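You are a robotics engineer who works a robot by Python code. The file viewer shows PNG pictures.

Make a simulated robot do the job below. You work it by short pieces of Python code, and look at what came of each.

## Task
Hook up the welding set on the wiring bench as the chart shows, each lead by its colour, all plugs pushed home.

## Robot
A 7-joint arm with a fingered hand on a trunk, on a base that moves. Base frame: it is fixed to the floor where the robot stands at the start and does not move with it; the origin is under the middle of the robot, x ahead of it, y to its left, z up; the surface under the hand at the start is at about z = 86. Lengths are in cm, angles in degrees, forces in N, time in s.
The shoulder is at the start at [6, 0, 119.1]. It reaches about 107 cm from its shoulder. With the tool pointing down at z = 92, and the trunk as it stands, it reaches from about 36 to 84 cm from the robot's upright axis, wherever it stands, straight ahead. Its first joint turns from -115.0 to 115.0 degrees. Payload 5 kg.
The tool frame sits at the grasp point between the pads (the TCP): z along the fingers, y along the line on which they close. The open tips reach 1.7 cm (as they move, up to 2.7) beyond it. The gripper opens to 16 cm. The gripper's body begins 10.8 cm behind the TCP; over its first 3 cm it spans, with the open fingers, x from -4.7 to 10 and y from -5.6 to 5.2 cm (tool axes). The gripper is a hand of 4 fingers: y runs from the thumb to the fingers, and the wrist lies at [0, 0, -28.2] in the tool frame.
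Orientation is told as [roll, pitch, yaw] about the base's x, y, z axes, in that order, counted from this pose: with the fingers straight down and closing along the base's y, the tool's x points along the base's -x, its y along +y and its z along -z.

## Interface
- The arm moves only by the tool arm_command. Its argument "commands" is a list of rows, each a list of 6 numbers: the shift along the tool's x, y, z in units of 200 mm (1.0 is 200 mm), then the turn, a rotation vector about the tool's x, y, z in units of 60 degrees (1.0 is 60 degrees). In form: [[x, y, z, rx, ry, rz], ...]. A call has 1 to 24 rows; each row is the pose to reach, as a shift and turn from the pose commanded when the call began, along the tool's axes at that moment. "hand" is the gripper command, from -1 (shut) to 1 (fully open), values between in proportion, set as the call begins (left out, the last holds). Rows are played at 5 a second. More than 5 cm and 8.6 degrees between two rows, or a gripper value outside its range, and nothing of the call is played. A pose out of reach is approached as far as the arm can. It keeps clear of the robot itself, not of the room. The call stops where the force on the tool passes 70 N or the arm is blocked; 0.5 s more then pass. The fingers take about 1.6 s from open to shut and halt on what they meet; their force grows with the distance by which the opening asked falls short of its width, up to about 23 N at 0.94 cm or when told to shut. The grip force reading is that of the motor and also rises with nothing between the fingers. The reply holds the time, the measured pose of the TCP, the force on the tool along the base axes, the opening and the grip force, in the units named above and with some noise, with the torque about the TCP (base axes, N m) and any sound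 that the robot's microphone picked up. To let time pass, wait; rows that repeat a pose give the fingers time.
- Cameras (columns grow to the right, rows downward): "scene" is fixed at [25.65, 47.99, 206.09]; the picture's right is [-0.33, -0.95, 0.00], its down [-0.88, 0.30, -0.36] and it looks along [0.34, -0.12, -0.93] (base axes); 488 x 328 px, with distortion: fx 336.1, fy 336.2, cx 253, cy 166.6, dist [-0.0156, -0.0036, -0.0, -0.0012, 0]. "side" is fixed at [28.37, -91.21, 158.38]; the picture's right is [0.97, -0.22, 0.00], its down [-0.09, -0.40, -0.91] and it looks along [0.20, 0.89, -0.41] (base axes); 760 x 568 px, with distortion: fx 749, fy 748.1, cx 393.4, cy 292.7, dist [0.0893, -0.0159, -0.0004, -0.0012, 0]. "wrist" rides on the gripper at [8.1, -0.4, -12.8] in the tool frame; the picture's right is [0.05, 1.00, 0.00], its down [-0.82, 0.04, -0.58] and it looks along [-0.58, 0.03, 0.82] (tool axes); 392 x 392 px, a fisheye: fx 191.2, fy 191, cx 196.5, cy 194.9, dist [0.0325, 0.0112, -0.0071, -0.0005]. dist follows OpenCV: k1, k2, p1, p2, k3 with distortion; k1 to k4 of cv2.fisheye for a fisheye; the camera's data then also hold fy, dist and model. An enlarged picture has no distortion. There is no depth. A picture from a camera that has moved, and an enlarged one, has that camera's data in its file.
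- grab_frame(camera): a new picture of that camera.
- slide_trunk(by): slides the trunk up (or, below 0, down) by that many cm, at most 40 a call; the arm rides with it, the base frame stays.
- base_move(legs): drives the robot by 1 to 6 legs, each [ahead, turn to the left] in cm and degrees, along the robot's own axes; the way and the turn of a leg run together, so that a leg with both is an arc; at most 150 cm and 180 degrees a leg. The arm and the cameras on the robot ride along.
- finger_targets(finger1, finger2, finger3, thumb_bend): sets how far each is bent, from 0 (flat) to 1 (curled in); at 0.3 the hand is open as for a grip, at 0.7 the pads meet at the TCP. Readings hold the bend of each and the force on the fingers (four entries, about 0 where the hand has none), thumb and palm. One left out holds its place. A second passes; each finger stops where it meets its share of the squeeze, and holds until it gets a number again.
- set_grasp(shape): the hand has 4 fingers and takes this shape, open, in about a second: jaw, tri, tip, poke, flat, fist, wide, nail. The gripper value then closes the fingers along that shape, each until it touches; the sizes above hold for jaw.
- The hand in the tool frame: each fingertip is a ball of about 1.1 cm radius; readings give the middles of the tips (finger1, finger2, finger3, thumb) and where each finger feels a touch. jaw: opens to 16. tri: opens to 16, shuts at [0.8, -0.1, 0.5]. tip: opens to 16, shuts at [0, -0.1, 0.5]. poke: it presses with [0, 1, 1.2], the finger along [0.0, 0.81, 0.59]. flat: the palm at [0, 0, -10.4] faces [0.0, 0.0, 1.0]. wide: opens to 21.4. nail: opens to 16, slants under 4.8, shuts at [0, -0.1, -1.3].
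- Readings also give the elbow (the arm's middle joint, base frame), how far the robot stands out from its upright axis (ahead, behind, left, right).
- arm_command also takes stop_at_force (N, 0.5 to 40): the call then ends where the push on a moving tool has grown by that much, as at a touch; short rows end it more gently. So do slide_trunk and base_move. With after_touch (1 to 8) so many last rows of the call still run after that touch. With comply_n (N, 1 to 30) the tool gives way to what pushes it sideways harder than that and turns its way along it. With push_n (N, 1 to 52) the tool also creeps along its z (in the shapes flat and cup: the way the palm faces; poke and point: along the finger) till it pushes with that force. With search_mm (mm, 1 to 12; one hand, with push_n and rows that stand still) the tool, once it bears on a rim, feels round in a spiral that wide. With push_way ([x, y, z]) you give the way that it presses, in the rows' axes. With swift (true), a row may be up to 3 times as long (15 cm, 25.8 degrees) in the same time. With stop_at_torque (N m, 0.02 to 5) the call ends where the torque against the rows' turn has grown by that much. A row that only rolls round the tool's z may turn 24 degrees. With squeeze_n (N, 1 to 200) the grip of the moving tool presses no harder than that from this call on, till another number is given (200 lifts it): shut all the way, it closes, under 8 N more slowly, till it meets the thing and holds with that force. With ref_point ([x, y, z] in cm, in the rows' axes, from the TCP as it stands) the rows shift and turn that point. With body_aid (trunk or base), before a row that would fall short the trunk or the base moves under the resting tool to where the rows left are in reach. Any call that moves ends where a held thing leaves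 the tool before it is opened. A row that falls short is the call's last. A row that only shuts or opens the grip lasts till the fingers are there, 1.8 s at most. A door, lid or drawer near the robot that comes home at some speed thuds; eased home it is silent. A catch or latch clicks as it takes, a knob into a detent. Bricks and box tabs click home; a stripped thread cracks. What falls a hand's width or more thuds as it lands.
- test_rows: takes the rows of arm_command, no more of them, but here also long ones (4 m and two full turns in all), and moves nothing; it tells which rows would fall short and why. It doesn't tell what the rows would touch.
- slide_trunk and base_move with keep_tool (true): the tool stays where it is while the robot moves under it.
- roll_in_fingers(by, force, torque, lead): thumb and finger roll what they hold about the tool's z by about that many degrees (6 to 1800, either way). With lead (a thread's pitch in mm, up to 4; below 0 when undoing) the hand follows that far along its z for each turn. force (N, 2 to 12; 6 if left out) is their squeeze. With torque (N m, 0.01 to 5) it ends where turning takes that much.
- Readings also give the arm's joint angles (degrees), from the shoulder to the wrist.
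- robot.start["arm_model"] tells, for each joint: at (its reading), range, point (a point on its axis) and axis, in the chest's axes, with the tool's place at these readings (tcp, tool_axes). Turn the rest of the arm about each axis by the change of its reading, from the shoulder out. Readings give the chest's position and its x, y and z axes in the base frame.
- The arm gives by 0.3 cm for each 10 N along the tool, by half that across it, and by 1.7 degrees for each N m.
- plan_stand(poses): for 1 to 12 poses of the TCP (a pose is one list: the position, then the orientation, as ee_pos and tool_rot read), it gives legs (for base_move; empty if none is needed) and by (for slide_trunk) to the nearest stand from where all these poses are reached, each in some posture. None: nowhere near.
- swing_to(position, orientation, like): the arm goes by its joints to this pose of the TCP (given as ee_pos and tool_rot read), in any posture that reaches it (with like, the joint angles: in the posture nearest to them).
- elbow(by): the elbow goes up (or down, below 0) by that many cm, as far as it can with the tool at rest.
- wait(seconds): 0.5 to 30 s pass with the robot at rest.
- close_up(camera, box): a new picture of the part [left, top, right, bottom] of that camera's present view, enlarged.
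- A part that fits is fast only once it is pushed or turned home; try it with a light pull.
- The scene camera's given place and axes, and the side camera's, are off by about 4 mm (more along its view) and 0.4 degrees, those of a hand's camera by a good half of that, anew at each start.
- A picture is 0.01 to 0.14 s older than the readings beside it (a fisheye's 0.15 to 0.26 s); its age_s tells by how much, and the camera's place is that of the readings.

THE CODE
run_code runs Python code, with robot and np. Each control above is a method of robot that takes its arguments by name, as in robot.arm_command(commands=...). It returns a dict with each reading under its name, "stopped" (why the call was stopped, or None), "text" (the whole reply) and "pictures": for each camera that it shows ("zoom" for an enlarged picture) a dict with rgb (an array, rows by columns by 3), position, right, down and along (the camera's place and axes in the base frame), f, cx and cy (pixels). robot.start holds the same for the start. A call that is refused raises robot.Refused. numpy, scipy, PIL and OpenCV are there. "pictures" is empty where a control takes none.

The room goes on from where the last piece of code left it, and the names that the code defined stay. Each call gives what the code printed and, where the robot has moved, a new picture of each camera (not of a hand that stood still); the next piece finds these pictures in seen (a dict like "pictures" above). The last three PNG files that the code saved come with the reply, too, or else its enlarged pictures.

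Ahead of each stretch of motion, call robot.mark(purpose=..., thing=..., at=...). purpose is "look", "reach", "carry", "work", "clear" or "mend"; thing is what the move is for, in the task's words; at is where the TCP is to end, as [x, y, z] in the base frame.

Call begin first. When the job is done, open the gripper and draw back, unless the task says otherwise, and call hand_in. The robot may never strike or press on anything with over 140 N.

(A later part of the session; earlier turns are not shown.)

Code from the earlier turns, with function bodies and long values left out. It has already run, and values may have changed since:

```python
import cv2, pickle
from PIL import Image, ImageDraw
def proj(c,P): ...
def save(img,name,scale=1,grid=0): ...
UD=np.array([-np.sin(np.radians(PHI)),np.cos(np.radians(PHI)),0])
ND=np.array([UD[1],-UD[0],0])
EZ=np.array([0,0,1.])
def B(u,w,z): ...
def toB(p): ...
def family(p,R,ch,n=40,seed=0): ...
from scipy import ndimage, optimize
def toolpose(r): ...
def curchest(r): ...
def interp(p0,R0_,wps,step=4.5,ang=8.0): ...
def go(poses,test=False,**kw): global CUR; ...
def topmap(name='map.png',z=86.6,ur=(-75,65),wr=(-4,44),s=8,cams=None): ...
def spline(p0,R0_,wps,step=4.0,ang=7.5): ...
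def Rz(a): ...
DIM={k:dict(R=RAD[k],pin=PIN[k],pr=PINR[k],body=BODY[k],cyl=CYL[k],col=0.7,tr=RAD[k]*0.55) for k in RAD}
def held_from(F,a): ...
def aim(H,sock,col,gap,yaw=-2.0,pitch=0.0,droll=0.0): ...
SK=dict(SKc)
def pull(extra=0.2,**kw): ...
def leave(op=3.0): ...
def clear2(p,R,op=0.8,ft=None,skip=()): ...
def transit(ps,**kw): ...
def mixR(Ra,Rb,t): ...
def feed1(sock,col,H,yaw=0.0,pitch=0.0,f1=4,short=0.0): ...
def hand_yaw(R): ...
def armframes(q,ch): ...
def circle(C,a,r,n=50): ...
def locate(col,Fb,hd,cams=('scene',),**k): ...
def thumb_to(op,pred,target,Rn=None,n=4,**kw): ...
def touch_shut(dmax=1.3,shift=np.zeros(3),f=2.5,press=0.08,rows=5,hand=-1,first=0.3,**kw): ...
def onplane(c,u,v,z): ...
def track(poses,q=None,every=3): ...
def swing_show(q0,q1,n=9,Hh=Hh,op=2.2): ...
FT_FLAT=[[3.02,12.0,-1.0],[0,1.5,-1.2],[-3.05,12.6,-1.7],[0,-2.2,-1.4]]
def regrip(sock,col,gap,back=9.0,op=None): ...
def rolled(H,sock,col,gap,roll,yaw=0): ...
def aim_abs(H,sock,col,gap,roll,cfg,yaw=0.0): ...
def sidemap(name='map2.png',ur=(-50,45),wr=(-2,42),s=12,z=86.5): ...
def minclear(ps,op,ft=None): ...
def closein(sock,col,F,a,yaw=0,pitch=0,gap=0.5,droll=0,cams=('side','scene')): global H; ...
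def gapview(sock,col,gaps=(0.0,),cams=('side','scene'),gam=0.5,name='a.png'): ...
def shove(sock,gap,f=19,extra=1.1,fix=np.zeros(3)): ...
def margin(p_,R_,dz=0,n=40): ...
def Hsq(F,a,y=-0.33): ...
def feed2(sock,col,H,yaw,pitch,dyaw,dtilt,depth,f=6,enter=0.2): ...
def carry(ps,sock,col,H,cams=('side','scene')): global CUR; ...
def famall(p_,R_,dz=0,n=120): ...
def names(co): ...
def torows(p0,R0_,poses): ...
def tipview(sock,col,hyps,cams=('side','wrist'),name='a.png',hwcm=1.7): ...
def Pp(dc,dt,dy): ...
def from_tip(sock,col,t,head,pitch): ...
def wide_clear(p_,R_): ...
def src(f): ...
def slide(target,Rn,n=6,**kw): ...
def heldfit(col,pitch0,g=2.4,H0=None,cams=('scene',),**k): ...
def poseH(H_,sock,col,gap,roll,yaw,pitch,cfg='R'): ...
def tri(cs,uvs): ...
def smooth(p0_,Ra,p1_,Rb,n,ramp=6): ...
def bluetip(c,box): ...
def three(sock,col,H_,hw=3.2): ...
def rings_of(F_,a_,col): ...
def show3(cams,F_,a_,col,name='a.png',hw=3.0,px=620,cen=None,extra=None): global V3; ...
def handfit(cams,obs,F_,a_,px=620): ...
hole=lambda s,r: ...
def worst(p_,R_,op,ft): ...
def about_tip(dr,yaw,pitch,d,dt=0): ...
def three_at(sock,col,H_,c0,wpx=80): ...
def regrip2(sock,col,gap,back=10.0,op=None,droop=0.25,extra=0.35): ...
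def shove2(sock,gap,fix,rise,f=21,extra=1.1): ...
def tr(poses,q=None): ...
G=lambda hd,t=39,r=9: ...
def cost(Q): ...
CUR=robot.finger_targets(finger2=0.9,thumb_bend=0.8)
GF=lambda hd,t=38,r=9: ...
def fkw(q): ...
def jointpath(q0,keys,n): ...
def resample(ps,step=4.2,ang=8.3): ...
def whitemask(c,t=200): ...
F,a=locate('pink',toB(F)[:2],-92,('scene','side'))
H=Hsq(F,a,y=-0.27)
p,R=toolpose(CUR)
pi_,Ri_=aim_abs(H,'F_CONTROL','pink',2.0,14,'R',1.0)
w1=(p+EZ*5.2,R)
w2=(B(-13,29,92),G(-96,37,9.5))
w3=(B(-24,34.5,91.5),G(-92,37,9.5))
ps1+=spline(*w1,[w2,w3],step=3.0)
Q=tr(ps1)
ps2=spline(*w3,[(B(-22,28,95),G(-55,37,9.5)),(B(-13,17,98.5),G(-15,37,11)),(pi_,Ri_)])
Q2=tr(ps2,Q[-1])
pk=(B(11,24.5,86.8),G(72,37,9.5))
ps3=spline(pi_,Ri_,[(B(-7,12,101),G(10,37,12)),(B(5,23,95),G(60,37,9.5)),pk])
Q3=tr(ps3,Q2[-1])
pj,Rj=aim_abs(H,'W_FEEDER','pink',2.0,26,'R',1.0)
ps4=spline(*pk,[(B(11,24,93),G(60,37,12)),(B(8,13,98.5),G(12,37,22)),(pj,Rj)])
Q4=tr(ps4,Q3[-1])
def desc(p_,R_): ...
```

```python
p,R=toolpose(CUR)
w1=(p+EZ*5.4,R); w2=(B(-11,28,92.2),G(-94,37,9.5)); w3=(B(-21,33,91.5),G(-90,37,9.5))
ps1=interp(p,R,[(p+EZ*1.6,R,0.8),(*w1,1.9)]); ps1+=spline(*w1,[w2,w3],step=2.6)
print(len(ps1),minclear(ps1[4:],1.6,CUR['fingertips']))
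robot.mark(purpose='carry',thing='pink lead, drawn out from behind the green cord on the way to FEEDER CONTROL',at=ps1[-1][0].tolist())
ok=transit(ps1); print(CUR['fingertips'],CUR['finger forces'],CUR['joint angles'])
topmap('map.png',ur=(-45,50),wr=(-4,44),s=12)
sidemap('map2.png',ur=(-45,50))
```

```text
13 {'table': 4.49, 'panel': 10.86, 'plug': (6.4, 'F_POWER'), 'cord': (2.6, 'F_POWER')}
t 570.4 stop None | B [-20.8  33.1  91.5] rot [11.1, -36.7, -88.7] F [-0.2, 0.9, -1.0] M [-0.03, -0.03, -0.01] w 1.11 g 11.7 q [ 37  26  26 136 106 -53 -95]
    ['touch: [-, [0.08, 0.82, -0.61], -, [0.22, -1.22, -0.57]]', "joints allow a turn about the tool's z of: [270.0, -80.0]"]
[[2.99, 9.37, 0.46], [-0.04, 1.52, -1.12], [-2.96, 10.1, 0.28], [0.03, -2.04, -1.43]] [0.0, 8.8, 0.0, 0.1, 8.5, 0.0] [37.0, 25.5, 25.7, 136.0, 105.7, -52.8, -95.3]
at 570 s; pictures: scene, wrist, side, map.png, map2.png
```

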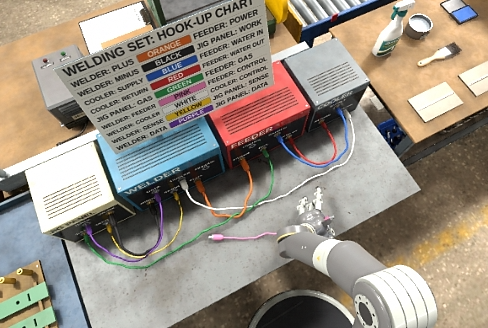

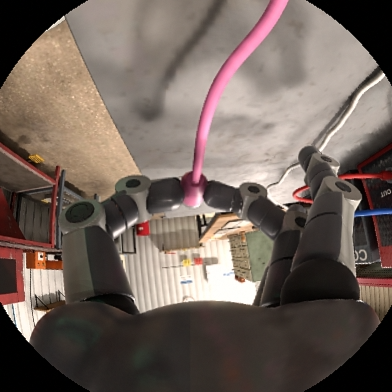

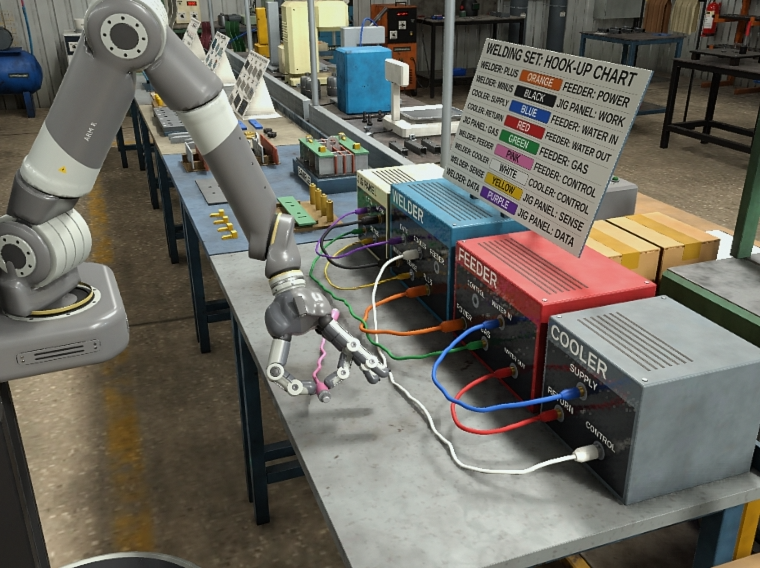

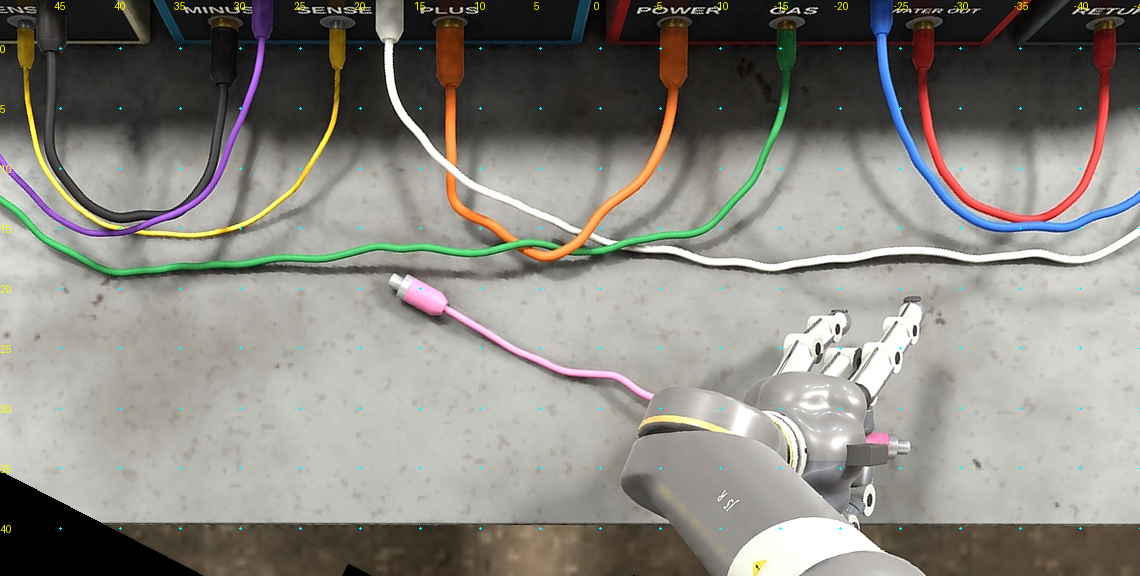

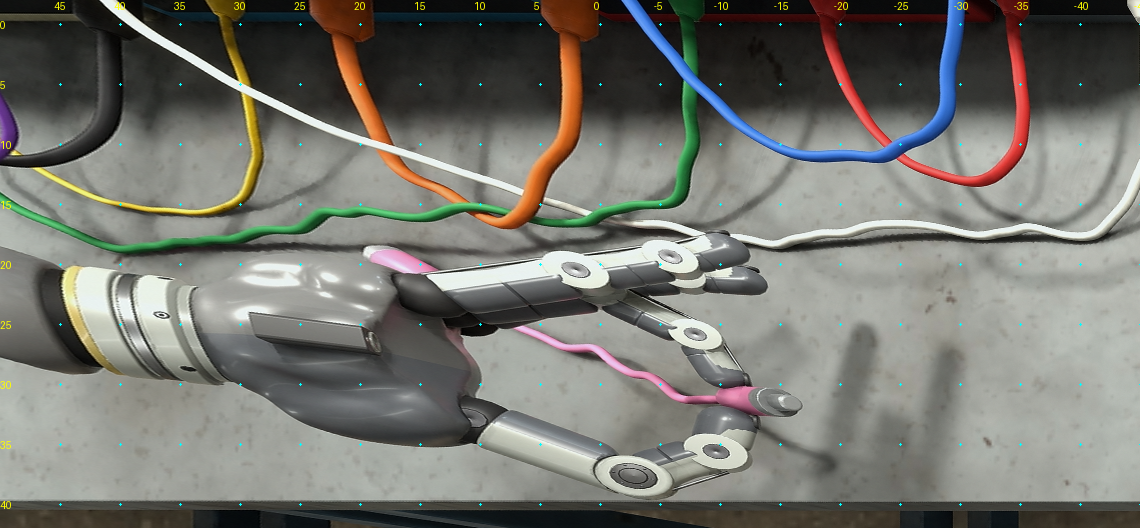

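```python
p,R=toolpose(CUR); ch=curchest(CUR); q0=np.array(CUR['joint angles'])
w4=(B(-28,36.3,91.6),G(-86,37,9.5))
psA=interp(p,R,[(*w4,2.0)]); QA=tr(psA); print(QA[-1])
pi_,Ri_=aim_abs(H,'F_CONTROL','pink',2.0,12,'R',1.0)
Fm=family(pi_,Ri_,ch,240); Fm=Fm[(Fm[:,5]<0)&(np.abs(Fm[:,2])<60)]; qe=Fm[np.argmin(np.abs(Fm[:,2]-5))]; print(qe)
from scipy.interpolate import PchipInterpolator
def jp(p0,q0,keys,n):
    T=[0]+[k[0] for k in keys]; Y=[[*toB(p0),q0[2],q0[4],q0[5],q0[6]]]+[[*k[1],*k[2:]] for k in keys]; f=PchipInterpolator(T,np.array(Y,float)); q=np.array(q0,float); out=[]
    for t in np.linspace(0,1,n+1)[1:]:
        y=f(t); P=B(*y[:3]); q[[2,4,5,6]]=y[3:]
        def r_(x):
            qq=q.copy(); qq[[0,1,3]]=x; return fkw(qq)[0]-P
        q[[0,1,3]]=optimize.least_squares(r_,q[[0,1,3]]).x; out.append((P,fkw(q)[1]))
    return out
for j6 in (-26,-32):
    psB=jp(w4[0],QA[-1],[(0.3,(-25.5,29,96),20,48,j6-6,-70),(0.65,(-17,18,99.5),12,-40,j6,-18),(1,toB(pi_),*qe[[2,4,5,6]])],20)
    psB[-1]=(pi_,Ri_); QB=tr(psB,QA[-1])
    for x,q in zip(psB,QB[1:]): print(desc(*x),q)
    print(cost(QB),minclear(psB,1.6,CUR['fingertips']))
```

```text
[ 47.9  23.   21.8 139.3  86.3 -42.1 -98.3]
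[  25.7   32.6    4.8  103.7 -113.4  -25.4   27.2]
[-27.9  35.2  92.4 -85.7   0.1  12.8] [ 48.8  21.8  22.5 139.7  82.3 -40.4 -94.7]
[-27.6  34.1  93.2 -84.5   0.1  15.8] [ 49.9  20.7  23.3 140.2  77.3 -38.9 -90.7]
[-27.2  32.9  94.  -82.7   0.1  18.7] [ 51.1  19.8  24.5 140.8  71.5 -37.5 -86.6]
[-26.7  31.6  94.7 -80.4   0.2  21.3] [ 52.7  19.1  25.8 141.3  65.2 -36.3 -82.3]
[-26.1  30.3  95.4 -77.8   0.4  23.7] [ 54.7  18.6  27.5 141.6  58.5 -35.2 -78.1]
[-25.5  29.   96.  -75.    0.5  26. ] [ 56.9  18.5  29.4 141.7  51.6 -34.3 -74. ]
[-24.7  27.6  96.6 -71.3   0.8  28. ] [ 59.7  18.5  31.8 141.7  43.8 -33.3 -70.1]
[-23.6  26.1  97.3 -66.4   1.3  29.6] [ 63.1  18.7  34.8 141.7  34.8 -32.  -66.6]
[-22.4  24.6  98.  -60.7   1.8  30.7] [ 67.1  19.3  38.2 141.1  25.2 -30.2 -63.8]
[-21.   23.   98.6 -54.5   2.3  31.2] [ 71.1  20.4  42.  140.   15.8 -27.8 -62.1]
[-19.6  21.4  99.  -48.    2.8  31.2] [ 74.7  22.1  45.8 138.2   7.  -24.6 -61.8]
[-18.2  19.7  99.4 -41.5   3.1  30.6] [ 77.2  24.5  49.  135.8  -0.6 -20.7 -63. ]
[-17.   18.   99.5 -35.5   3.2  29.7] [ 78.3  27.4  51.4 132.8  -6.8 -16.5 -65.2]
[-15.9  16.2  99.5 -29.9   3.1  28.5] [ 78.3  30.4  53.  129.4 -12.  -12.  -68.1]
[-14.8  14.4  99.4 -24.2   3.   26.8] [ 77.2  33.3  54.  125.7 -16.7  -7.  -71.4]
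[-13.7  12.6  99.3 -18.7   2.8  24.6] [ 75.1  35.9  54.3 121.6 -20.9  -1.8 -75.1]
[-12.7  10.7  99.1 -13.3   2.4  22. ] [ 72.1  38.2  54.1 117.4 -24.6   3.3 -78.8]
[-11.7   8.7  98.8  -8.2   1.8  19. ] [ 68.4  40.2  53.1 112.9 -28.1   8.2 -82.4]
[-10.7   6.7  98.3  -3.5   1.   15.6] [ 64.   41.9  51.6 108.4 -31.3  12.7 -85.8]
[-9.7  4.6 97.8  0.9 -0.  12. ] [ 59.2  43.5  49.6 103.8 -34.5  16.8 -88.8]
[ 49.7  29.6  37.3  40.5 120.8  59.   63.4] {'table': 5.27, 'panel': 1.52, 'plug': (4.0, 'F_WIN'), 'cord': (2.4, 'F_WIN')}
[-27.9  35.2  92.4 -84.9   1.1  12. ] [ 48.2  22.1  22.4 139.8  82.3 -41.8 -94.7]
[-27.6  34.1  93.2 -83.1   2.   14.4] [ 48.8  21.3  23.1 140.5  77.3 -41.5 -90.7]
[-27.2  32.9  94.  -80.8   2.8  16.8] [ 49.6  20.6  24.1 141.3  71.4 -41.2 -86.5]
[-26.7  31.6  94.7 -78.2   3.6  19.2] [ 51.   20.   25.4 142.1  65.  -40.9 -82.1]
[-26.1  30.3  95.4 -75.4   4.2  21.6] [ 52.7  19.6  26.8 142.6  58.1 -40.6 -77.7]
[-25.5  29.   96.  -72.5   4.6  24. ] [ 54.9  19.5  28.5 143.   50.9 -40.1 -73.4]
[-24.7  27.6  96.6 -68.9   5.   26.4] [ 57.8  19.5  30.6 143.2  42.6 -39.4 -69. ]
[-23.6  26.1  97.3 -64.1   5.4  28.5] [ 61.4  19.7  33.3 143.3  32.8 -38.4 -64.8]
[-22.4  24.6  98.  -58.6   5.7  30.3] [ 65.7  20.2  36.4 142.8  22.1 -36.7 -61. ]
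[-21.   23.   98.6 -52.4   5.9  31.6] [ 70.2  21.3  40.  141.7  11.1 -34.1 -58. ]
[-19.6  21.4  99.  -46.    5.9  32.2] [ 74.5  23.1  43.9 139.7   0.4 -30.5 -56.1]
[-18.2  19.7  99.4 -39.6   5.7  32.2] [ 77.9  25.7  47.7 136.9  -9.3 -25.8 -55.6]
[-17.   18.   99.5 -33.6   5.3  31.6] [ 79.9  28.9  51.  133.5 -17.5 -20.4 -56.4]
[-15.9  16.2  99.5 -27.9   4.8  30.4] [ 80.6  32.4  53.7 129.7 -24.4 -14.4 -58.2]
[-14.8  14.4  99.4 -22.4   4.3  28.5] [ 80.2  35.9  56.  125.6 -30.4  -7.8 -61. ]
[-13.7  12.6  99.3 -17.    3.6  26.1] [ 78.6  39.2  57.6 121.3 -35.5  -1.2 -64.5]
[-12.7  10.7  99.1 -11.8   2.9  23.1] [ 75.8  41.8  58.3 116.9 -39.5   5.1 -68.5]
[-11.7   8.7  98.8  -7.1   2.   19.6] [ 72.   43.8  58.  112.5 -42.8  10.7 -72.4]
[-10.7   6.7  98.3  -2.9   1.   15.9] [ 67.5  45.3  56.7 108.1 -45.6  15.5 -75.9]
[-9.7  4.6 97.8  0.9 -0.  12. ] [ 62.3  46.4  54.6 103.8 -48.3  19.3 -78.7]
[ 51.1  30.4  40.1  43.5 134.6  61.5  65.8] {'table': 5.1, 'panel': 1.52, 'plug': (4.0, 'F_WIN'), 'cord': (2.4, 'F_WIN')}
at 570 s; pictures: none, as the robot has not moved
```

```python
pk=(B(6.5,24.5,86.8),G(68,37,9.5))
def rest(q,verbose=False):
    ps3=spline(pi_,Ri_,[(B(-7,12,101),G(10,37,12)),(B(2,23,96),G(55,37,9.5)),(pk[0]+EZ*2,pk[1])]); Q3=tr(ps3,q)
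    ps4=spline(*pk,[(B(7,24,93),G(60,37,12)),(B(8,13,98.5),G(12,37,22)),(pj,Rj)]); Q4=tr(ps4,Q3[-1])
    print('   pick',Q3[-1],cost(Q3).sum().round(),'sock',Q4[-1],cost(Q4).sum().round())
for j6,j3 in ((-26,12),(-32,12),(-40,5),(-45,0),(-50,-5)):
    psB=jp(w4[0],QA[-1],[(0.3,(-25.5,29,96),20,48,j6-4,-70),(0.65,(-17,18,99.5),j3,-45,j6,-10),(1,toB(pi_),*qe[[2,4,5,6]])],22)
    psB[-1]=(pi_,Ri_); QB=tr(psB,QA[-1]); D=np.array([desc(*x) for x in psB])
    print(j6,QB[-1],cost(QB).sum().round(),'max pitch',D[:,4].max().round(),'max roll',D[:,5].max().round(),'J4',QB[:,3].max().round(),'J6',QB[:,5].max().round(),np.abs(np.diff(QB,axis=0)).max().round()); rest(QB[-1])
psB=spline(*w4,[(B(-25.5,29,96),G(-65,37,12)),(B(-16,17,99.3),G(-25,37,14)),(pi_,Ri_)]); QB=tr(psB,QA[-1]); print('plain',QB[-1],cost(QB).sum().round()); rest(QB[-1])
for tl,rl in ((20,30),(15,35),(10,40),(20,45)):
    psB=spline(*w4,[(B(-25.5,29,96),G(-65,(37+tl)/2,rl*0.7)),(B(-17,18,99.5),G(-30,tl,rl)),(B(-12,10,99),G(-5,(tl+37)/2,rl)),(pi_,Ri_)]); QB=tr(psB,QA[-1]); print(tl,rl,len(psB),QB[-1],cost(QB).sum().round(),QB[:,3].max().round(),np.abs(np.diff(QB,axis=0)).max().round()); rest(QB[-1])
```

```text
-26 [ 59.2  43.5  49.6 103.8 -34.5  16.8 -88.8] 412.0 max pitch 1.0 max roll 34.0 J4 141.0 J6 17.0 9.0
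   pick [  73.8   68.6   70.1  117.2  -51.4   46.  -152.6] 234.0 sock [ 47.   42.6  49.6 109.3 -21.9   6.3 -77.3] 259.0
-32 [ 62.4  46.5  54.7 103.8 -48.4  19.4 -78.7] 440.0 max pitch 4.0 max roll 36.0 J4 143.0 J6 19.0 10.0
   pick [  75.3   72.7   73.1  117.2  -58.6   49.4 -148.8] 232.0 sock [ 48.4  43.8  51.7 109.3 -36.8   7.1 -63.9] 266.0
-40 [ 67.1  52.4  63.1 103.8 -67.4  25.7 -67.7] 492.0 max pitch 9.0 max roll 35.0 J4 145.0 J6 26.0 12.0
   pick [  76.6   77.4   76.4  117.2  -66.1   53.7 -145.5] 223.0 sock [ 51.5  46.8  56.5 109.2 -59.7  10.2 -45. ] 265.0
-45 [ 70.2  58.4  69.9 103.7 -79.9  32.6 -63.4] 558.0 max pitch 12.0 max roll 35.0 J4 146.0 J6 33.0 16.0
   pick [  77.3   80.4   78.4  117.2  -70.6   56.6 -143.9] 218.0 sock [ 56.1  53.1  64.4 109.2 -80.   17.7 -33.3] 265.0
-50 [  37.6   34.1   19.9  103.7 -131.9  -19.3   37.9] 644.0 max pitch 15.0 max roll 34.0 J4 147.0 J6 -12.0 29.0
   pick [  49.2   41.6   34.9  117.2 -142.4  -41.3   -5. ] 187.0 sock [  35.1   35.9   33.4  109.2 -115.7  -11.3   32.1] 174.0
plain [  44.8   35.9   29.2  103.8   22.3   16.3 -137.3] 281.0
   pick [  66.9   55.8   58.4  117.2  -23.3   38.6 -171.7] 232.0 sock [  43.4   40.1   44.5  109.3   17.6    6.2 -114.4] 232.0
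20 30 15 [  48.    37.1   33.5  103.8   12.4   15.4 -128.4] 357.0 139.0 11.0
   pick [  67.    55.9   58.5  117.2  -23.6   38.6 -171.5] 224.0 sock [  43.4   40.1   44.5  109.3   17.2    6.2 -114. ] 232.0
15 35 16 [  51.6   38.7   38.6  103.8   -1.3   14.9 -116.3] 444.0 140.0 15.0
   pick [  67.9   57.3   59.9  117.2  -26.9   39.1 -169. ] 228.0 sock [  43.8   40.3   45.1  109.3   13.2    6.1 -110.2] 235.0
10 40 18 [  53.7   39.8   41.5  103.8  -10.    14.9 -108.8] 516.0 140.0 16.0
   pick [  69.9   60.4   63.   117.2  -34.3   40.5 -163.6] 230.0 sock [  44.7   40.9   46.3  109.3    3.8    5.9 -101.3] 241.0
20 45 18 [ 59.6  43.9  50.3 103.8 -36.5  17.1 -87.3] 605.0 141.0 19.0
   pick [  74.1   69.3   70.6  117.2  -52.5   46.5 -151.9] 234.0 sock [ 47.2  42.8  49.9 109.3 -24.    6.3 -75.3] 260.0
at 570 s; pictures: none, as the robot has not moved
```

```python
psB=spline(*w4,[(B(-25.5,29,96),G(-66,35,15)),(B(-16.5,17,99.3),G(-27,34,19)),(pi_,Ri_)],step=3.2)
QB=tr(psB,QA[-1]); print(len(psA),len(psB),QB[-1],cost(QB).sum().round()); rest(QB[-1])
ps3=spline(pi_,Ri_,[(B(-7,12,101),G(10,37,12)),(B(2,23,96),G(55,37,9.5)),(pk[0]+EZ*2,pk[1])])
allp=psA[-1:]+psB[1::2]+[psB[-1]]+ps3[1::2]+[ps3[-1],pk]
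print(len(allp),go(allp,test=True))
print(minclear(psB,1.6,CUR['fingertips']))
for x in psB[::2]: print(desc(*x))
```

```text
4 13 [  46.1   36.4   31.1  103.8   18.3   15.9 -133.7] 291.0
   pick [  67.2   56.3   58.9  117.2  -24.5   38.7 -170.8] 233.0 sock [  43.5   40.1   44.7  109.3   16.2    6.2 -113. ] 233.0
15 every row is in reach
fingertips at the last pose, as now bent (base frame): [[36.2, 45.4, 86.3], [44.6, 44.9, 88.0], [37.0, 50.0, 90.2], [48.1, 43.8, 87.7]]
{'table': 5.93, 'panel': 1.52, 'plug': (4.0, 'F_WIN'), 'cord': (2.4, 'F_WIN')}
[-27.3  33.8  93.3 -79.3  -0.6  11.2]
[-25.5  28.9  96.  -65.3  -1.7  15. ]
[-22.5  24.5  97.8 -50.8  -2.4  16.4]
[-18.9  20.2  99.  -36.3  -2.7  17.9]
[-15.5  15.4  99.3 -22.4  -2.1  18.1]
[-12.5  10.1  98.9 -10.4  -0.7  15.1]
[-9.7  4.6 97.8  0.9 -0.  12. ]
at 570 s; pictures: scene, wrist, side
```

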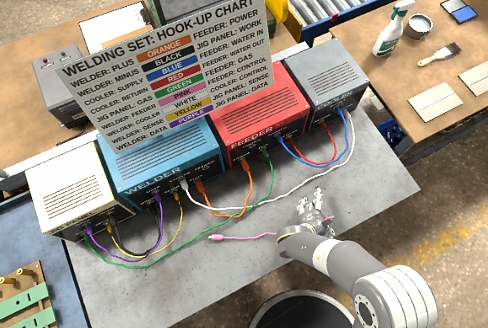

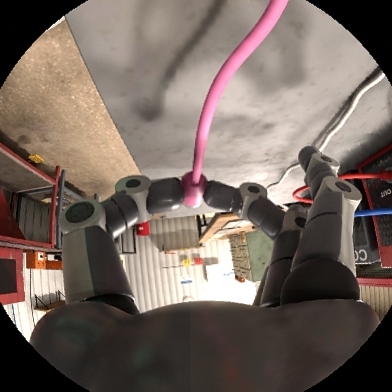

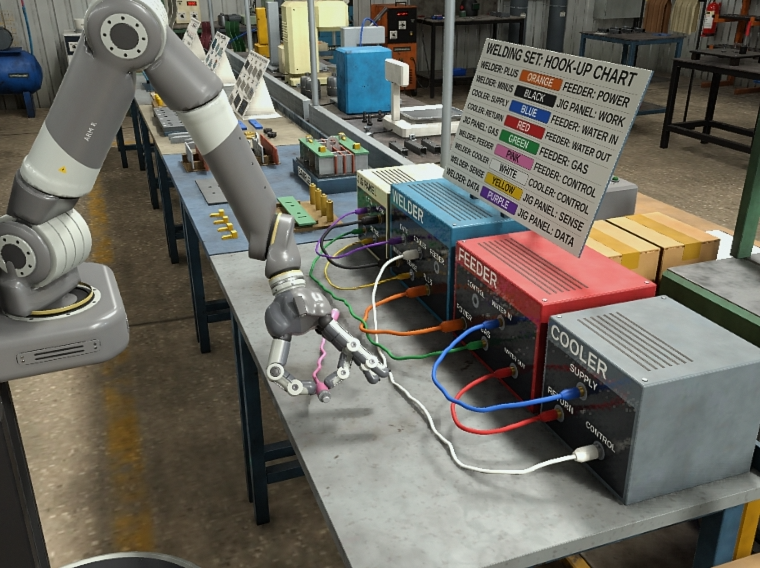

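```python
sock,col='F_CONTROL','pink'
ps=psA+psB
F,a=carry(ps,sock,col,H)
if F is not None: print(held_from(F,a))
topmap('map.png',ur=(-45,50),wr=(-4,44),s=12)
```

```text
t 574.3 stop None | B [-9.7  4.7 97.9] rot [14.6, -36.0, 0.6] F [-0.7, -0.5, 0.2] M [0.0, 0.0, 0.01] w 1.01 g 11.8 q [  46   36   32  104   17   15 -132]
    ['touch: [-, [-0.04, 0.79, -0.34], -, [0.16, -1.2, -0.4]]', "joints allow a turn about the tool's z of: [350.0, -100.0]"]
[[2.97, 9.54, 0.36], [-0.02, 1.51, -1.24], [-2.98, 10.76, -0.09], [0.0, -2.05, -1.28]] [0.0, 18.4, 0.0, 0.0, 17.7, 0.0]
[[2.94, 12.1, -1.23], [0.03, 1.47, -1.1], [-3.06, 11.28, -0.49], [0.08, -2.08, -1.39]] [0.0, 8.6, 0.0, 0.0, 8.2, 0.0]
rings [('F_CONTROL', 21), ('W_FEEDER', 32)] fix [ 0.   0.  -0.1 -0.1  0.1  0.1] rms 0.006
pink face B [-10.    2.4  98.2] head -1.5 pitch 5.4 sd [0.  0.  0.  0.2 0.3] n [32, 38, 38] {}
tip - socket (u,w,z) [-0.1  1.8  0.3]
(array([-1.9, -0.3,  0.8]), array([-0.9, -0. ,  0.5]))
at 575 s; pictures: scene, wrist, side, fit.png, map.png
```

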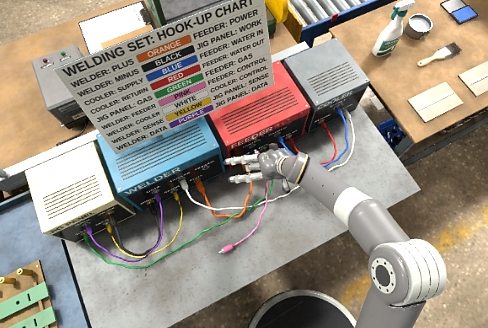

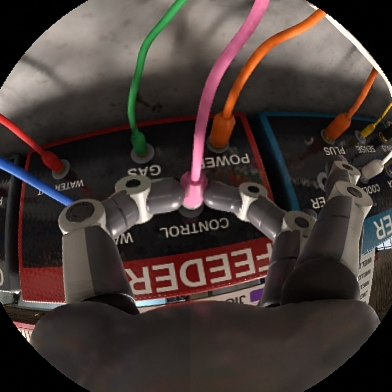

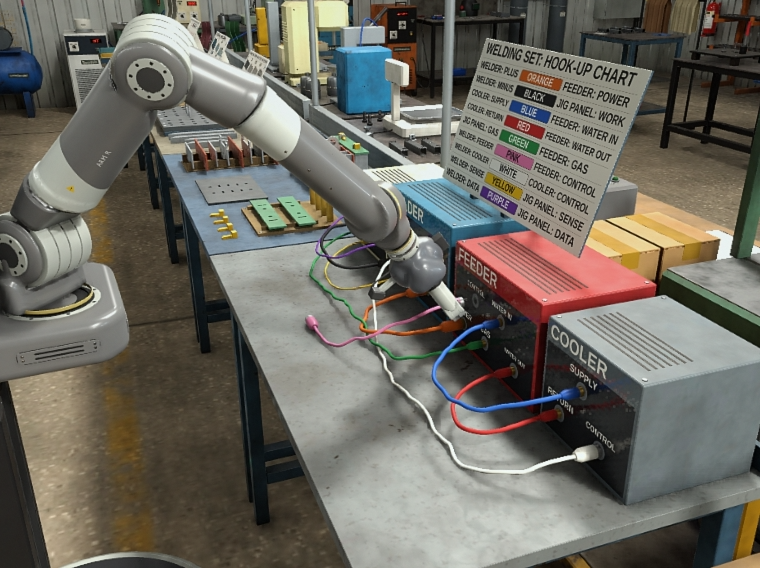

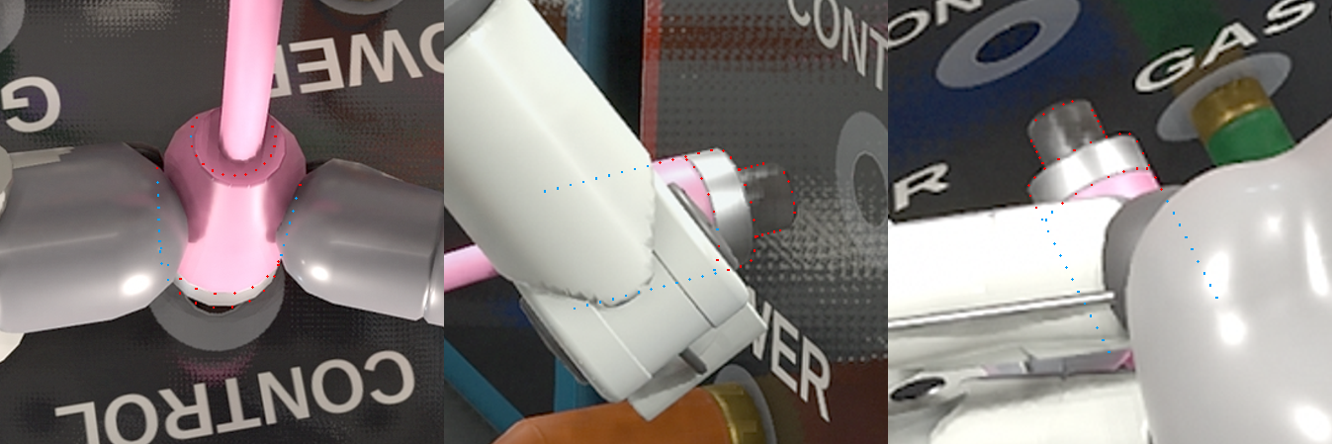

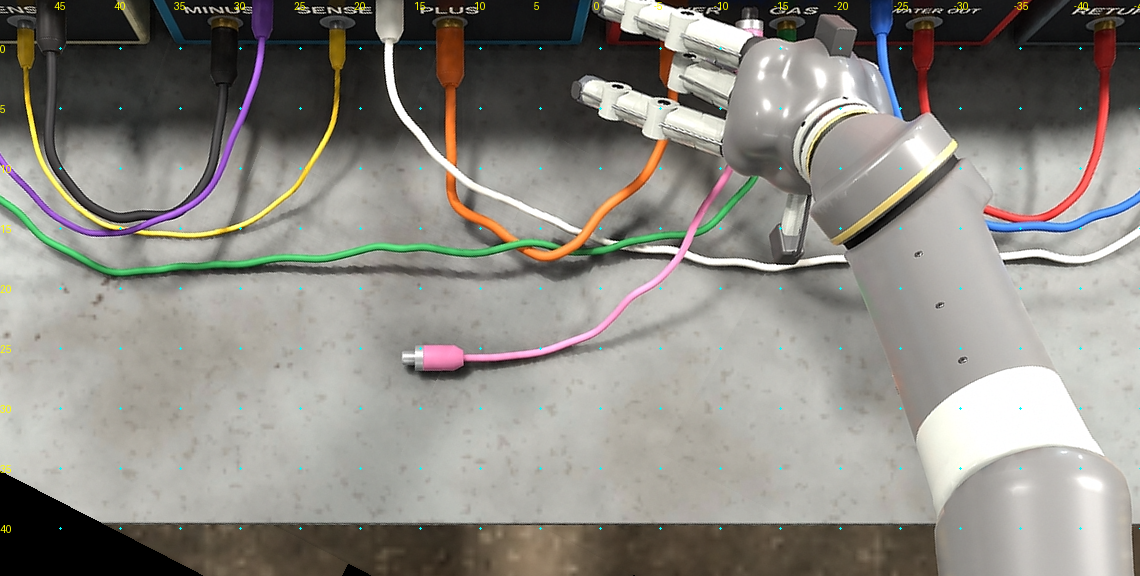

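```python
np.set_printoptions(precision=2,suppress=True,linewidth=160)
H=held_from(F,a); print(H)
for pt in (0.5,1.5):
  for dr in (0,8):
    ph,Rh=aim(H,sock,col,-DIM[col]['pin']+0.45,yaw=-0.5,pitch=pt,droll=dr)
    print(pt,dr,clear2(ph,Rh,1.35,CUR['fingertips']),round(hand_yaw(Rh),1),worst(ph,Rh,1.35,CUR['fingertips']),desc(ph,Rh), tr([(ph,Rh)])[-1])
print(DIM[col])
```

```text
(array([-1.93, -0.3 ,  0.82]), array([-0.85, -0.02,  0.52]))
0.5 0 {'table': 10.96, 'panel': -0.76, 'plug': (2.5, 'F_WIN'), 'cord': (2.2, 'F_WIN')} 0.8 [(np.float64(-0.78), [-3.1, 11.3, -0.5]), (np.float64(-0.24), [-3.1, 10.6, -1.5])] [-9.66  2.12 97.74 -0.58  0.5  11.96] [  36.58   38.1    21.8    94.82   12.18   26.45 -129.36]
0.5 8 {'table': 10.34, 'panel': -0.74, 'plug': (1.7, 'F_WIN'), 'cord': (1.1, 'F_WIN')} 0.9 [(np.float64(-0.76), [-3.1, 11.3, -0.5]), (np.float64(-0.22), [-3.1, 10.6, -1.5])] [-9.63  2.12 97.79 -0.58  0.5  19.95] [  44.69   41.94   29.69   92.74   13.58   30.9  -133.44]
1.5 0 {'table': 10.9, 'panel': -0.69, 'plug': (2.5, 'F_WIN'), 'cord': (2.2, 'F_WIN')} 1.0 [(np.float64(-0.71), [-3.1, 11.3, -0.5]), (np.float64(-0.16), [-3.1, 10.6, -1.5])] [-9.66  2.11 97.69 -0.58  1.5  11.92] [  37.88   38.2    23.3    95.71   12.79   24.6  -129.78]
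1.5 8 {'table': 10.28, 'panel': -0.64, 'plug': (1.7, 'F_WIN'), 'cord': (1.1, 'F_WIN')} 1.2 [(np.float64(-0.66), [-3.1, 11.3, -0.5]), (np.float64(-0.12), [-3.1, 10.6, -1.5])] [-9.63  2.11 97.73 -0.58  1.5  19.92] [  45.99   42.18   31.18   93.61   14.13   29.18 -134.  ]
{'R': 1.05, 'pin': 1.0, 'pr': 0.6, 'body': 4.1, 'cyl': 3.35, 'col': 0.7, 'tr': 0.58}
at 575 s; pictures: none, as the robot has not moved
```

```python
print(CUR['fingertips'],CUR['bend'],FT_FLAT)
for yw,pt in ((2,3),(2.5,3),(3,3),(3,4),(3.5,4)):
    ph,Rh=aim(H,sock,col,-DIM[col]['pin']+0.5,yaw=yw,pitch=pt)
    print(yw,pt,clear2(ph,Rh,1.35,CUR['fingertips']),round(hand_yaw(Rh),1),toB(ph+Rh@np.array(CUR['fingertips'][2])))
```

```text
[[2.94, 12.1, -1.23], [0.03, 1.47, -1.1], [-3.06, 11.28, -0.49], [0.08, -2.08, -1.39]] [0.05, 0.73, 0.11, 0.57] [[3.02, 12.0, -1.0], [0, 1.5, -1.2], [-3.05, 12.6, -1.7], [0, -2.2, -1.4]]
2 3 {'table': 10.81, 'panel': -0.05, 'plug': (2.1, 'F_WIN'), 'cord': (1.9, 'F_WIN')} 3.8 [  0.95   0.65 101.99]
2.5 3 {'table': 10.81, 'panel': 0.04, 'plug': (2.1, 'F_WIN'), 'cord': (1.8, 'F_WIN')} 4.3 [  0.93   0.74 101.98]
3 3 {'table': 10.82, 'panel': 0.14, 'plug': (2.0, 'F_WIN'), 'cord': (1.8, 'F_WIN')} 4.7 [  0.92   0.84 101.97]
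3 4 {'table': 10.75, 'panel': 0.21, 'plug': (2.0, 'F_WIN'), 'cord': (1.7, 'F_WIN')} 4.9 [  0.92   0.9  101.95]
3.5 4 {'table': 10.75, 'panel': 0.3, 'plug': (1.9, 'F_WIN'), 'cord': (1.7, 'F_WIN')} 5.4 [  0.91   1.   101.94]
at 575 s; pictures: none, as the robot has not moved
```

```python
robot.mark(purpose='work',thing='pink plug into FEEDER CONTROL',at=aim(H,sock,col,-0.5,yaw=3,pitch=3.5)[0].tolist())
F,a=closein(sock,col,F,a,yaw=3.0,pitch=3.5,gap=0.45); print(CUR['fingertips'],CUR['finger forces'])
```

```text
H (array([-1.93, -0.3 ,  0.82]), array([-0.85, -0.02,  0.52])) at the catch {'table': 10.78, 'panel': 0.12, 'plug': (2.0, 'F_WIN'), 'cord': (1.8, 'F_WIN')} 4.8
t 576.4 stop None | B [-10.1    3.43  97.71] rot [14.2, -34.2, 5.3] F [-0.9, -0.1, -0.3] M [-0.01, -0.04, 0.0] w 13.27 g 8.6 q [  45   39   30   98   12   23 -135]
    ['touch: [-, [0.1, 0.81, -0.52], -, [0.25, -1.13, -0.64]]', "joints allow a turn about the tool's z of: [360.0, -90.0]"]
rings [('F_CONTROL', 18), ('W_FEEDER', 28)] fix [ 0.04  0.05  0.05 -0.12 -0.07 -0.07] rms 0.008
pink face B [-10.2    1.02  97.96] head -0.3 pitch 6.2 sd [0.01 0.01 0.01 0.22 0.28] n [34, 21, 33] {}
tip - socket (u,w,z) [-0.21  0.44  0.06]
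[[3.02, 12.4, -1.52], [0.03, 1.47, -1.1], [-2.96, 11.57, -0.67], [0.08, -2.08, -1.39]] [0.0, 8.6, 0.1, 0.0, 8.3, 0.0]
at 577 s; pictures: scene, wrist, side, fit.png
```

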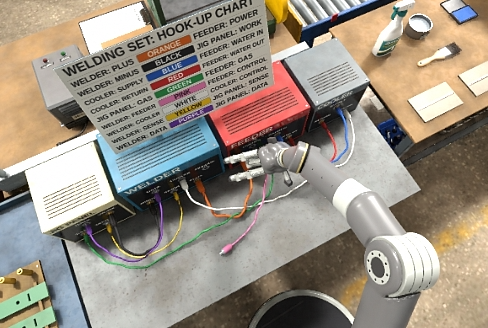

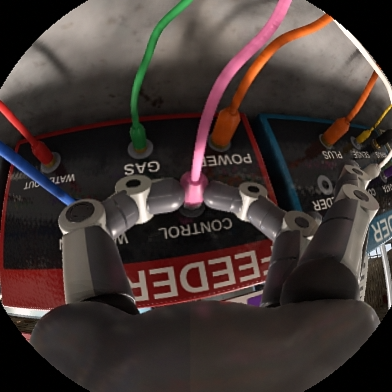

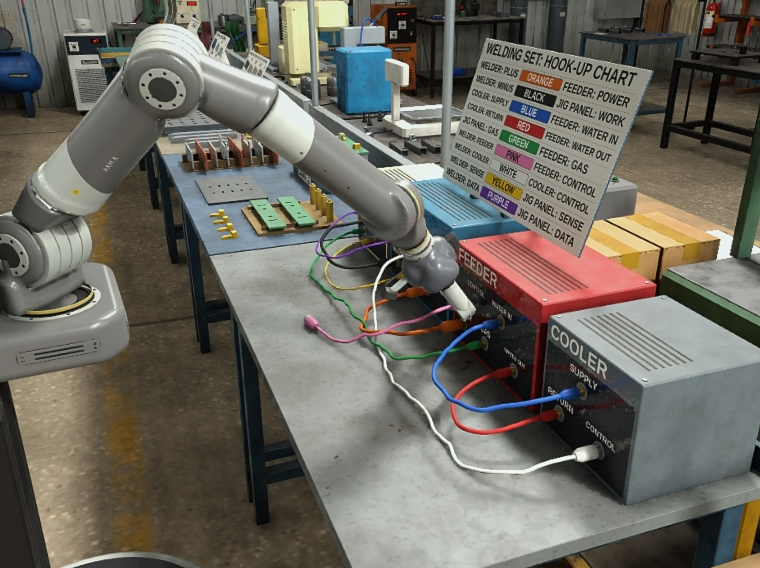

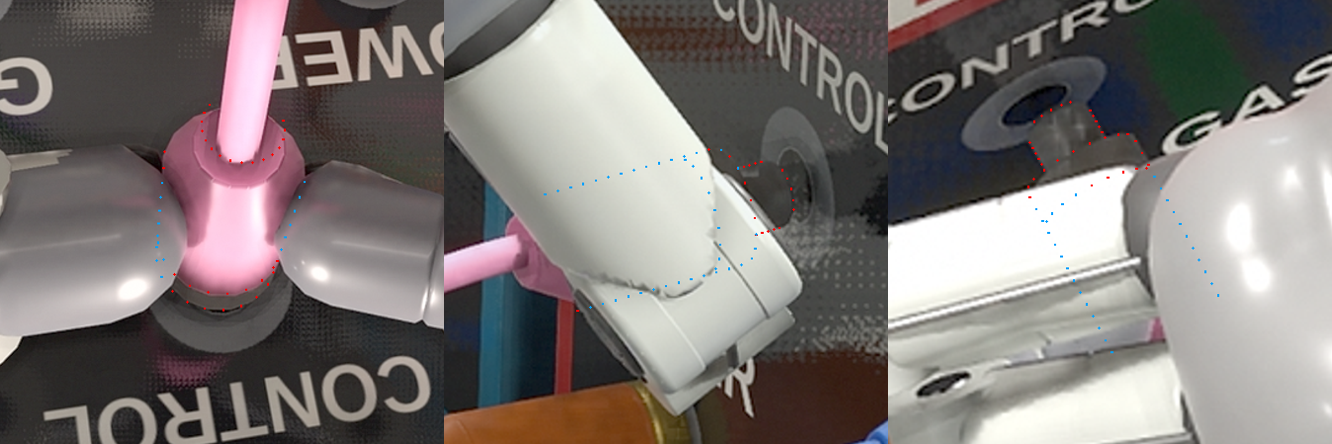

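```python
p,R=toolpose(CUR); F1=p+R@H[0]; a1=R@H[1]; print(H,'tip',toB(F1+a1*1.0)-toB(SK[sock]),desc(p,R))
cen=F1-a1*1.0
cams3=three_at(sock,col,H,cen,90); show3(cams3,F1,a1,col,cen=cen,hw=3.4)
```

```text
(array([-1.93, -0.3 ,  0.82]), array([-0.85, -0.02,  0.52])) tip [-0.1   0.65  0.04] [-9.96  3.32 97.63  3.3   3.35 11.99]
rings [('F_CONTROL', 18), ('W_FEEDER', 28)] fix [ 0.04  0.05  0.05 -0.12 -0.07 -0.07] rms 0.008
at 577 s; pictures: a.png
```

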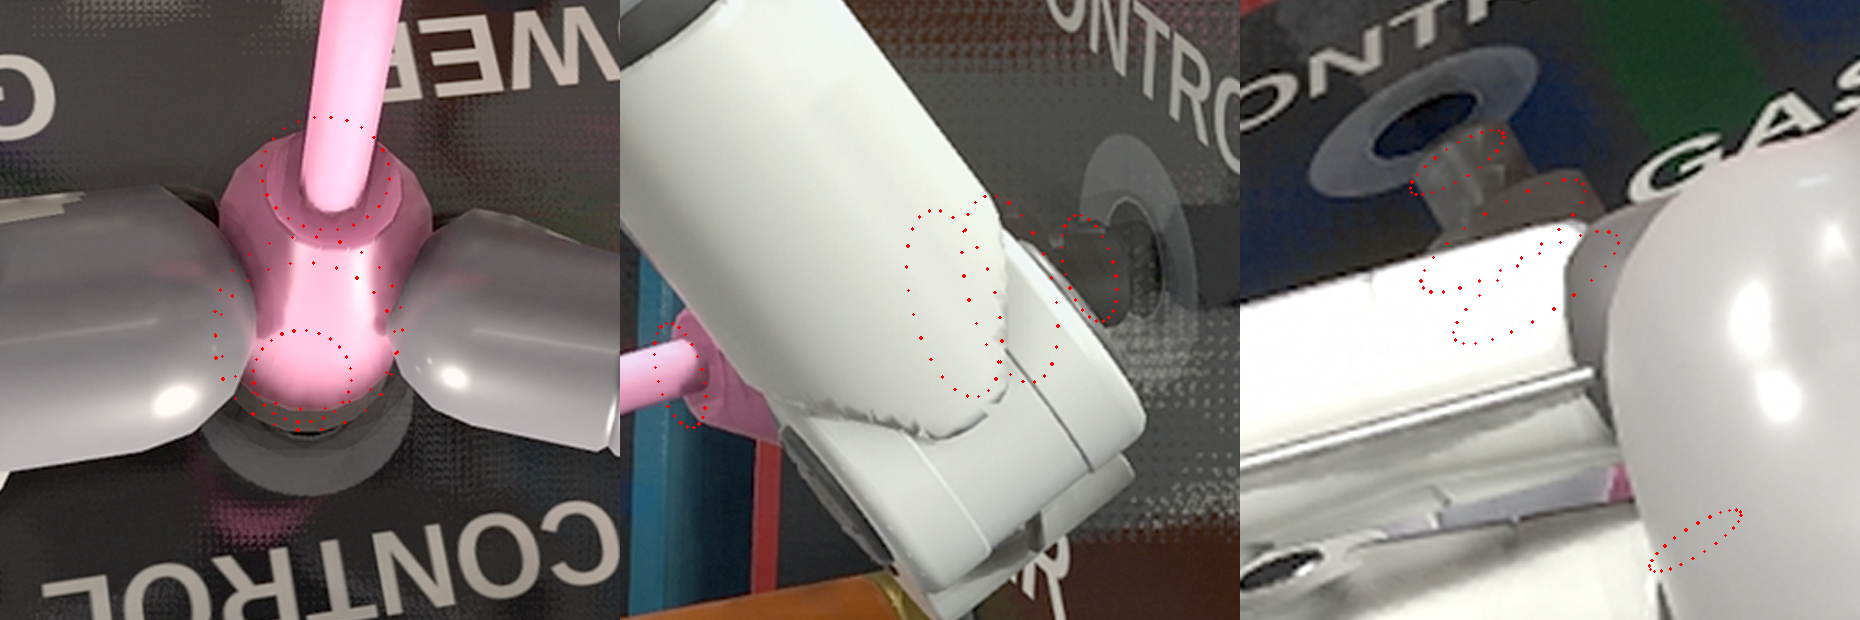

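```python
obs=[('pt',(335,187),-4.1),('ring',(221,205),-3.35,1.05),('ring',(431,215),-3.35,1.05),('ring',(312,431),0,1.05),
('pt',(694,366),-4.1),('ring',(1130,278),1.0,0.6),('ring',(1088,217),1.0,0.6),('ring',(1116,324),1.0,0.6),
('ring',(1414,172),1.0,0.6),('ring',(1500,122),1.0,0.6),('ring',(1455,133),1.0,0.6),('ring',(1590,170),0,1.05)]
F2,a2=handfit(cams3,obs,F1,a1); print('tip',toB(F2+a2)-toB(SK[sock]))
th=np.linspace(0,2*np.pi,40); hr=SK[sock]+0.65*(np.outer(np.cos(th),UD)+np.outer(np.sin(th),EZ)); ro=SK[sock]+1.55*(np.outer(np.cos(th),UD)+np.outer(np.sin(th),EZ))
show3(cams3,F2,a2,col,cen=cen,hw=3.4,extra=[(hr,(0,255,0)),(ro,(0,255,255))])
```

```text
res [-0.02 -0.01  0.05  0.03  0.05 -0.07 -0.03  0.    0.03  0.01  0.02  0.05  0.02  0.07]
face [-10.23   1.1   98.  ] head 1.3 pitch 2.2
tip [-0.2   0.51  0.03]
at 577 s; pictures: a.png
```

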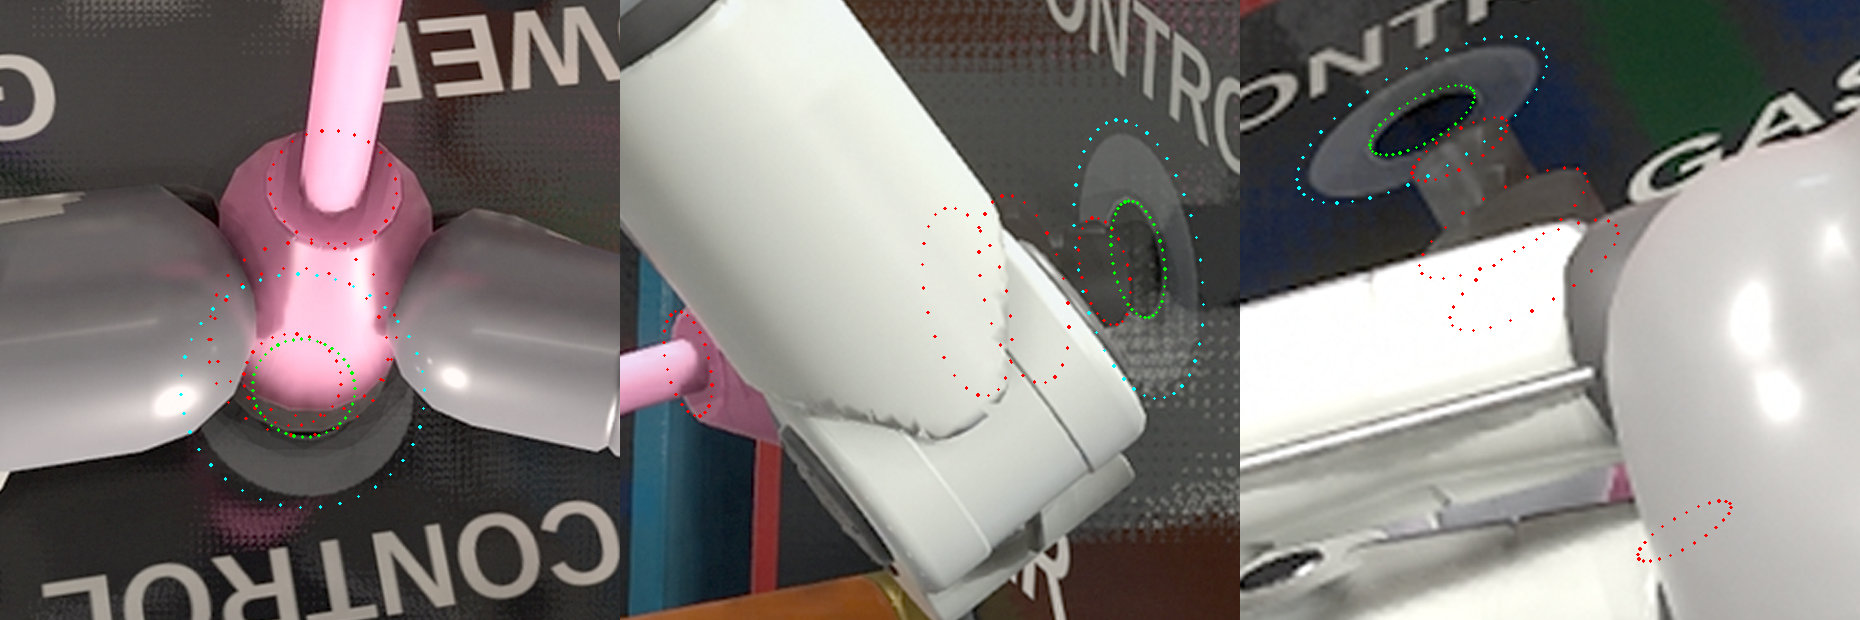

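```python
z=cams3[0]; u0=proj(z,F2); ppc=z['f']/np.linalg.norm(F2-z['position']); h=2.0*ppc; px=900; s=px/(2*h)
M=np.array([[s,0,-(u0[0]-h)*s],[0,s,-(u0[1]-h)*s]]); base=cv2.warpAffine(z['rgb'],M,(px,px),flags=cv2.INTER_CUBIC)
base=np.clip((base.astype(float)-25)*2.2,0,255).astype(np.uint8); im=Image.fromarray(base); d=ImageDraw.Draw(im)
ro=SK[sock]+1.4*(np.outer(np.cos(th),UD)+np.outer(np.sin(th),EZ))
for P_,k in [(rings_of(F2,a2,col),(255,0,0)),(hr,(0,255,0)),(ro,(0,255,255))]:
    for x,y in (proj(z,P_)-(u0-h))*s: d.ellipse([x-1.5,y-1.5,x+1.5,y+1.5],fill=k)
save(np.hstack([base,np.array(im)]),'a.png'); print(ppc*s)
```

```text
225.0
at 577 s; pictures: a.png
```

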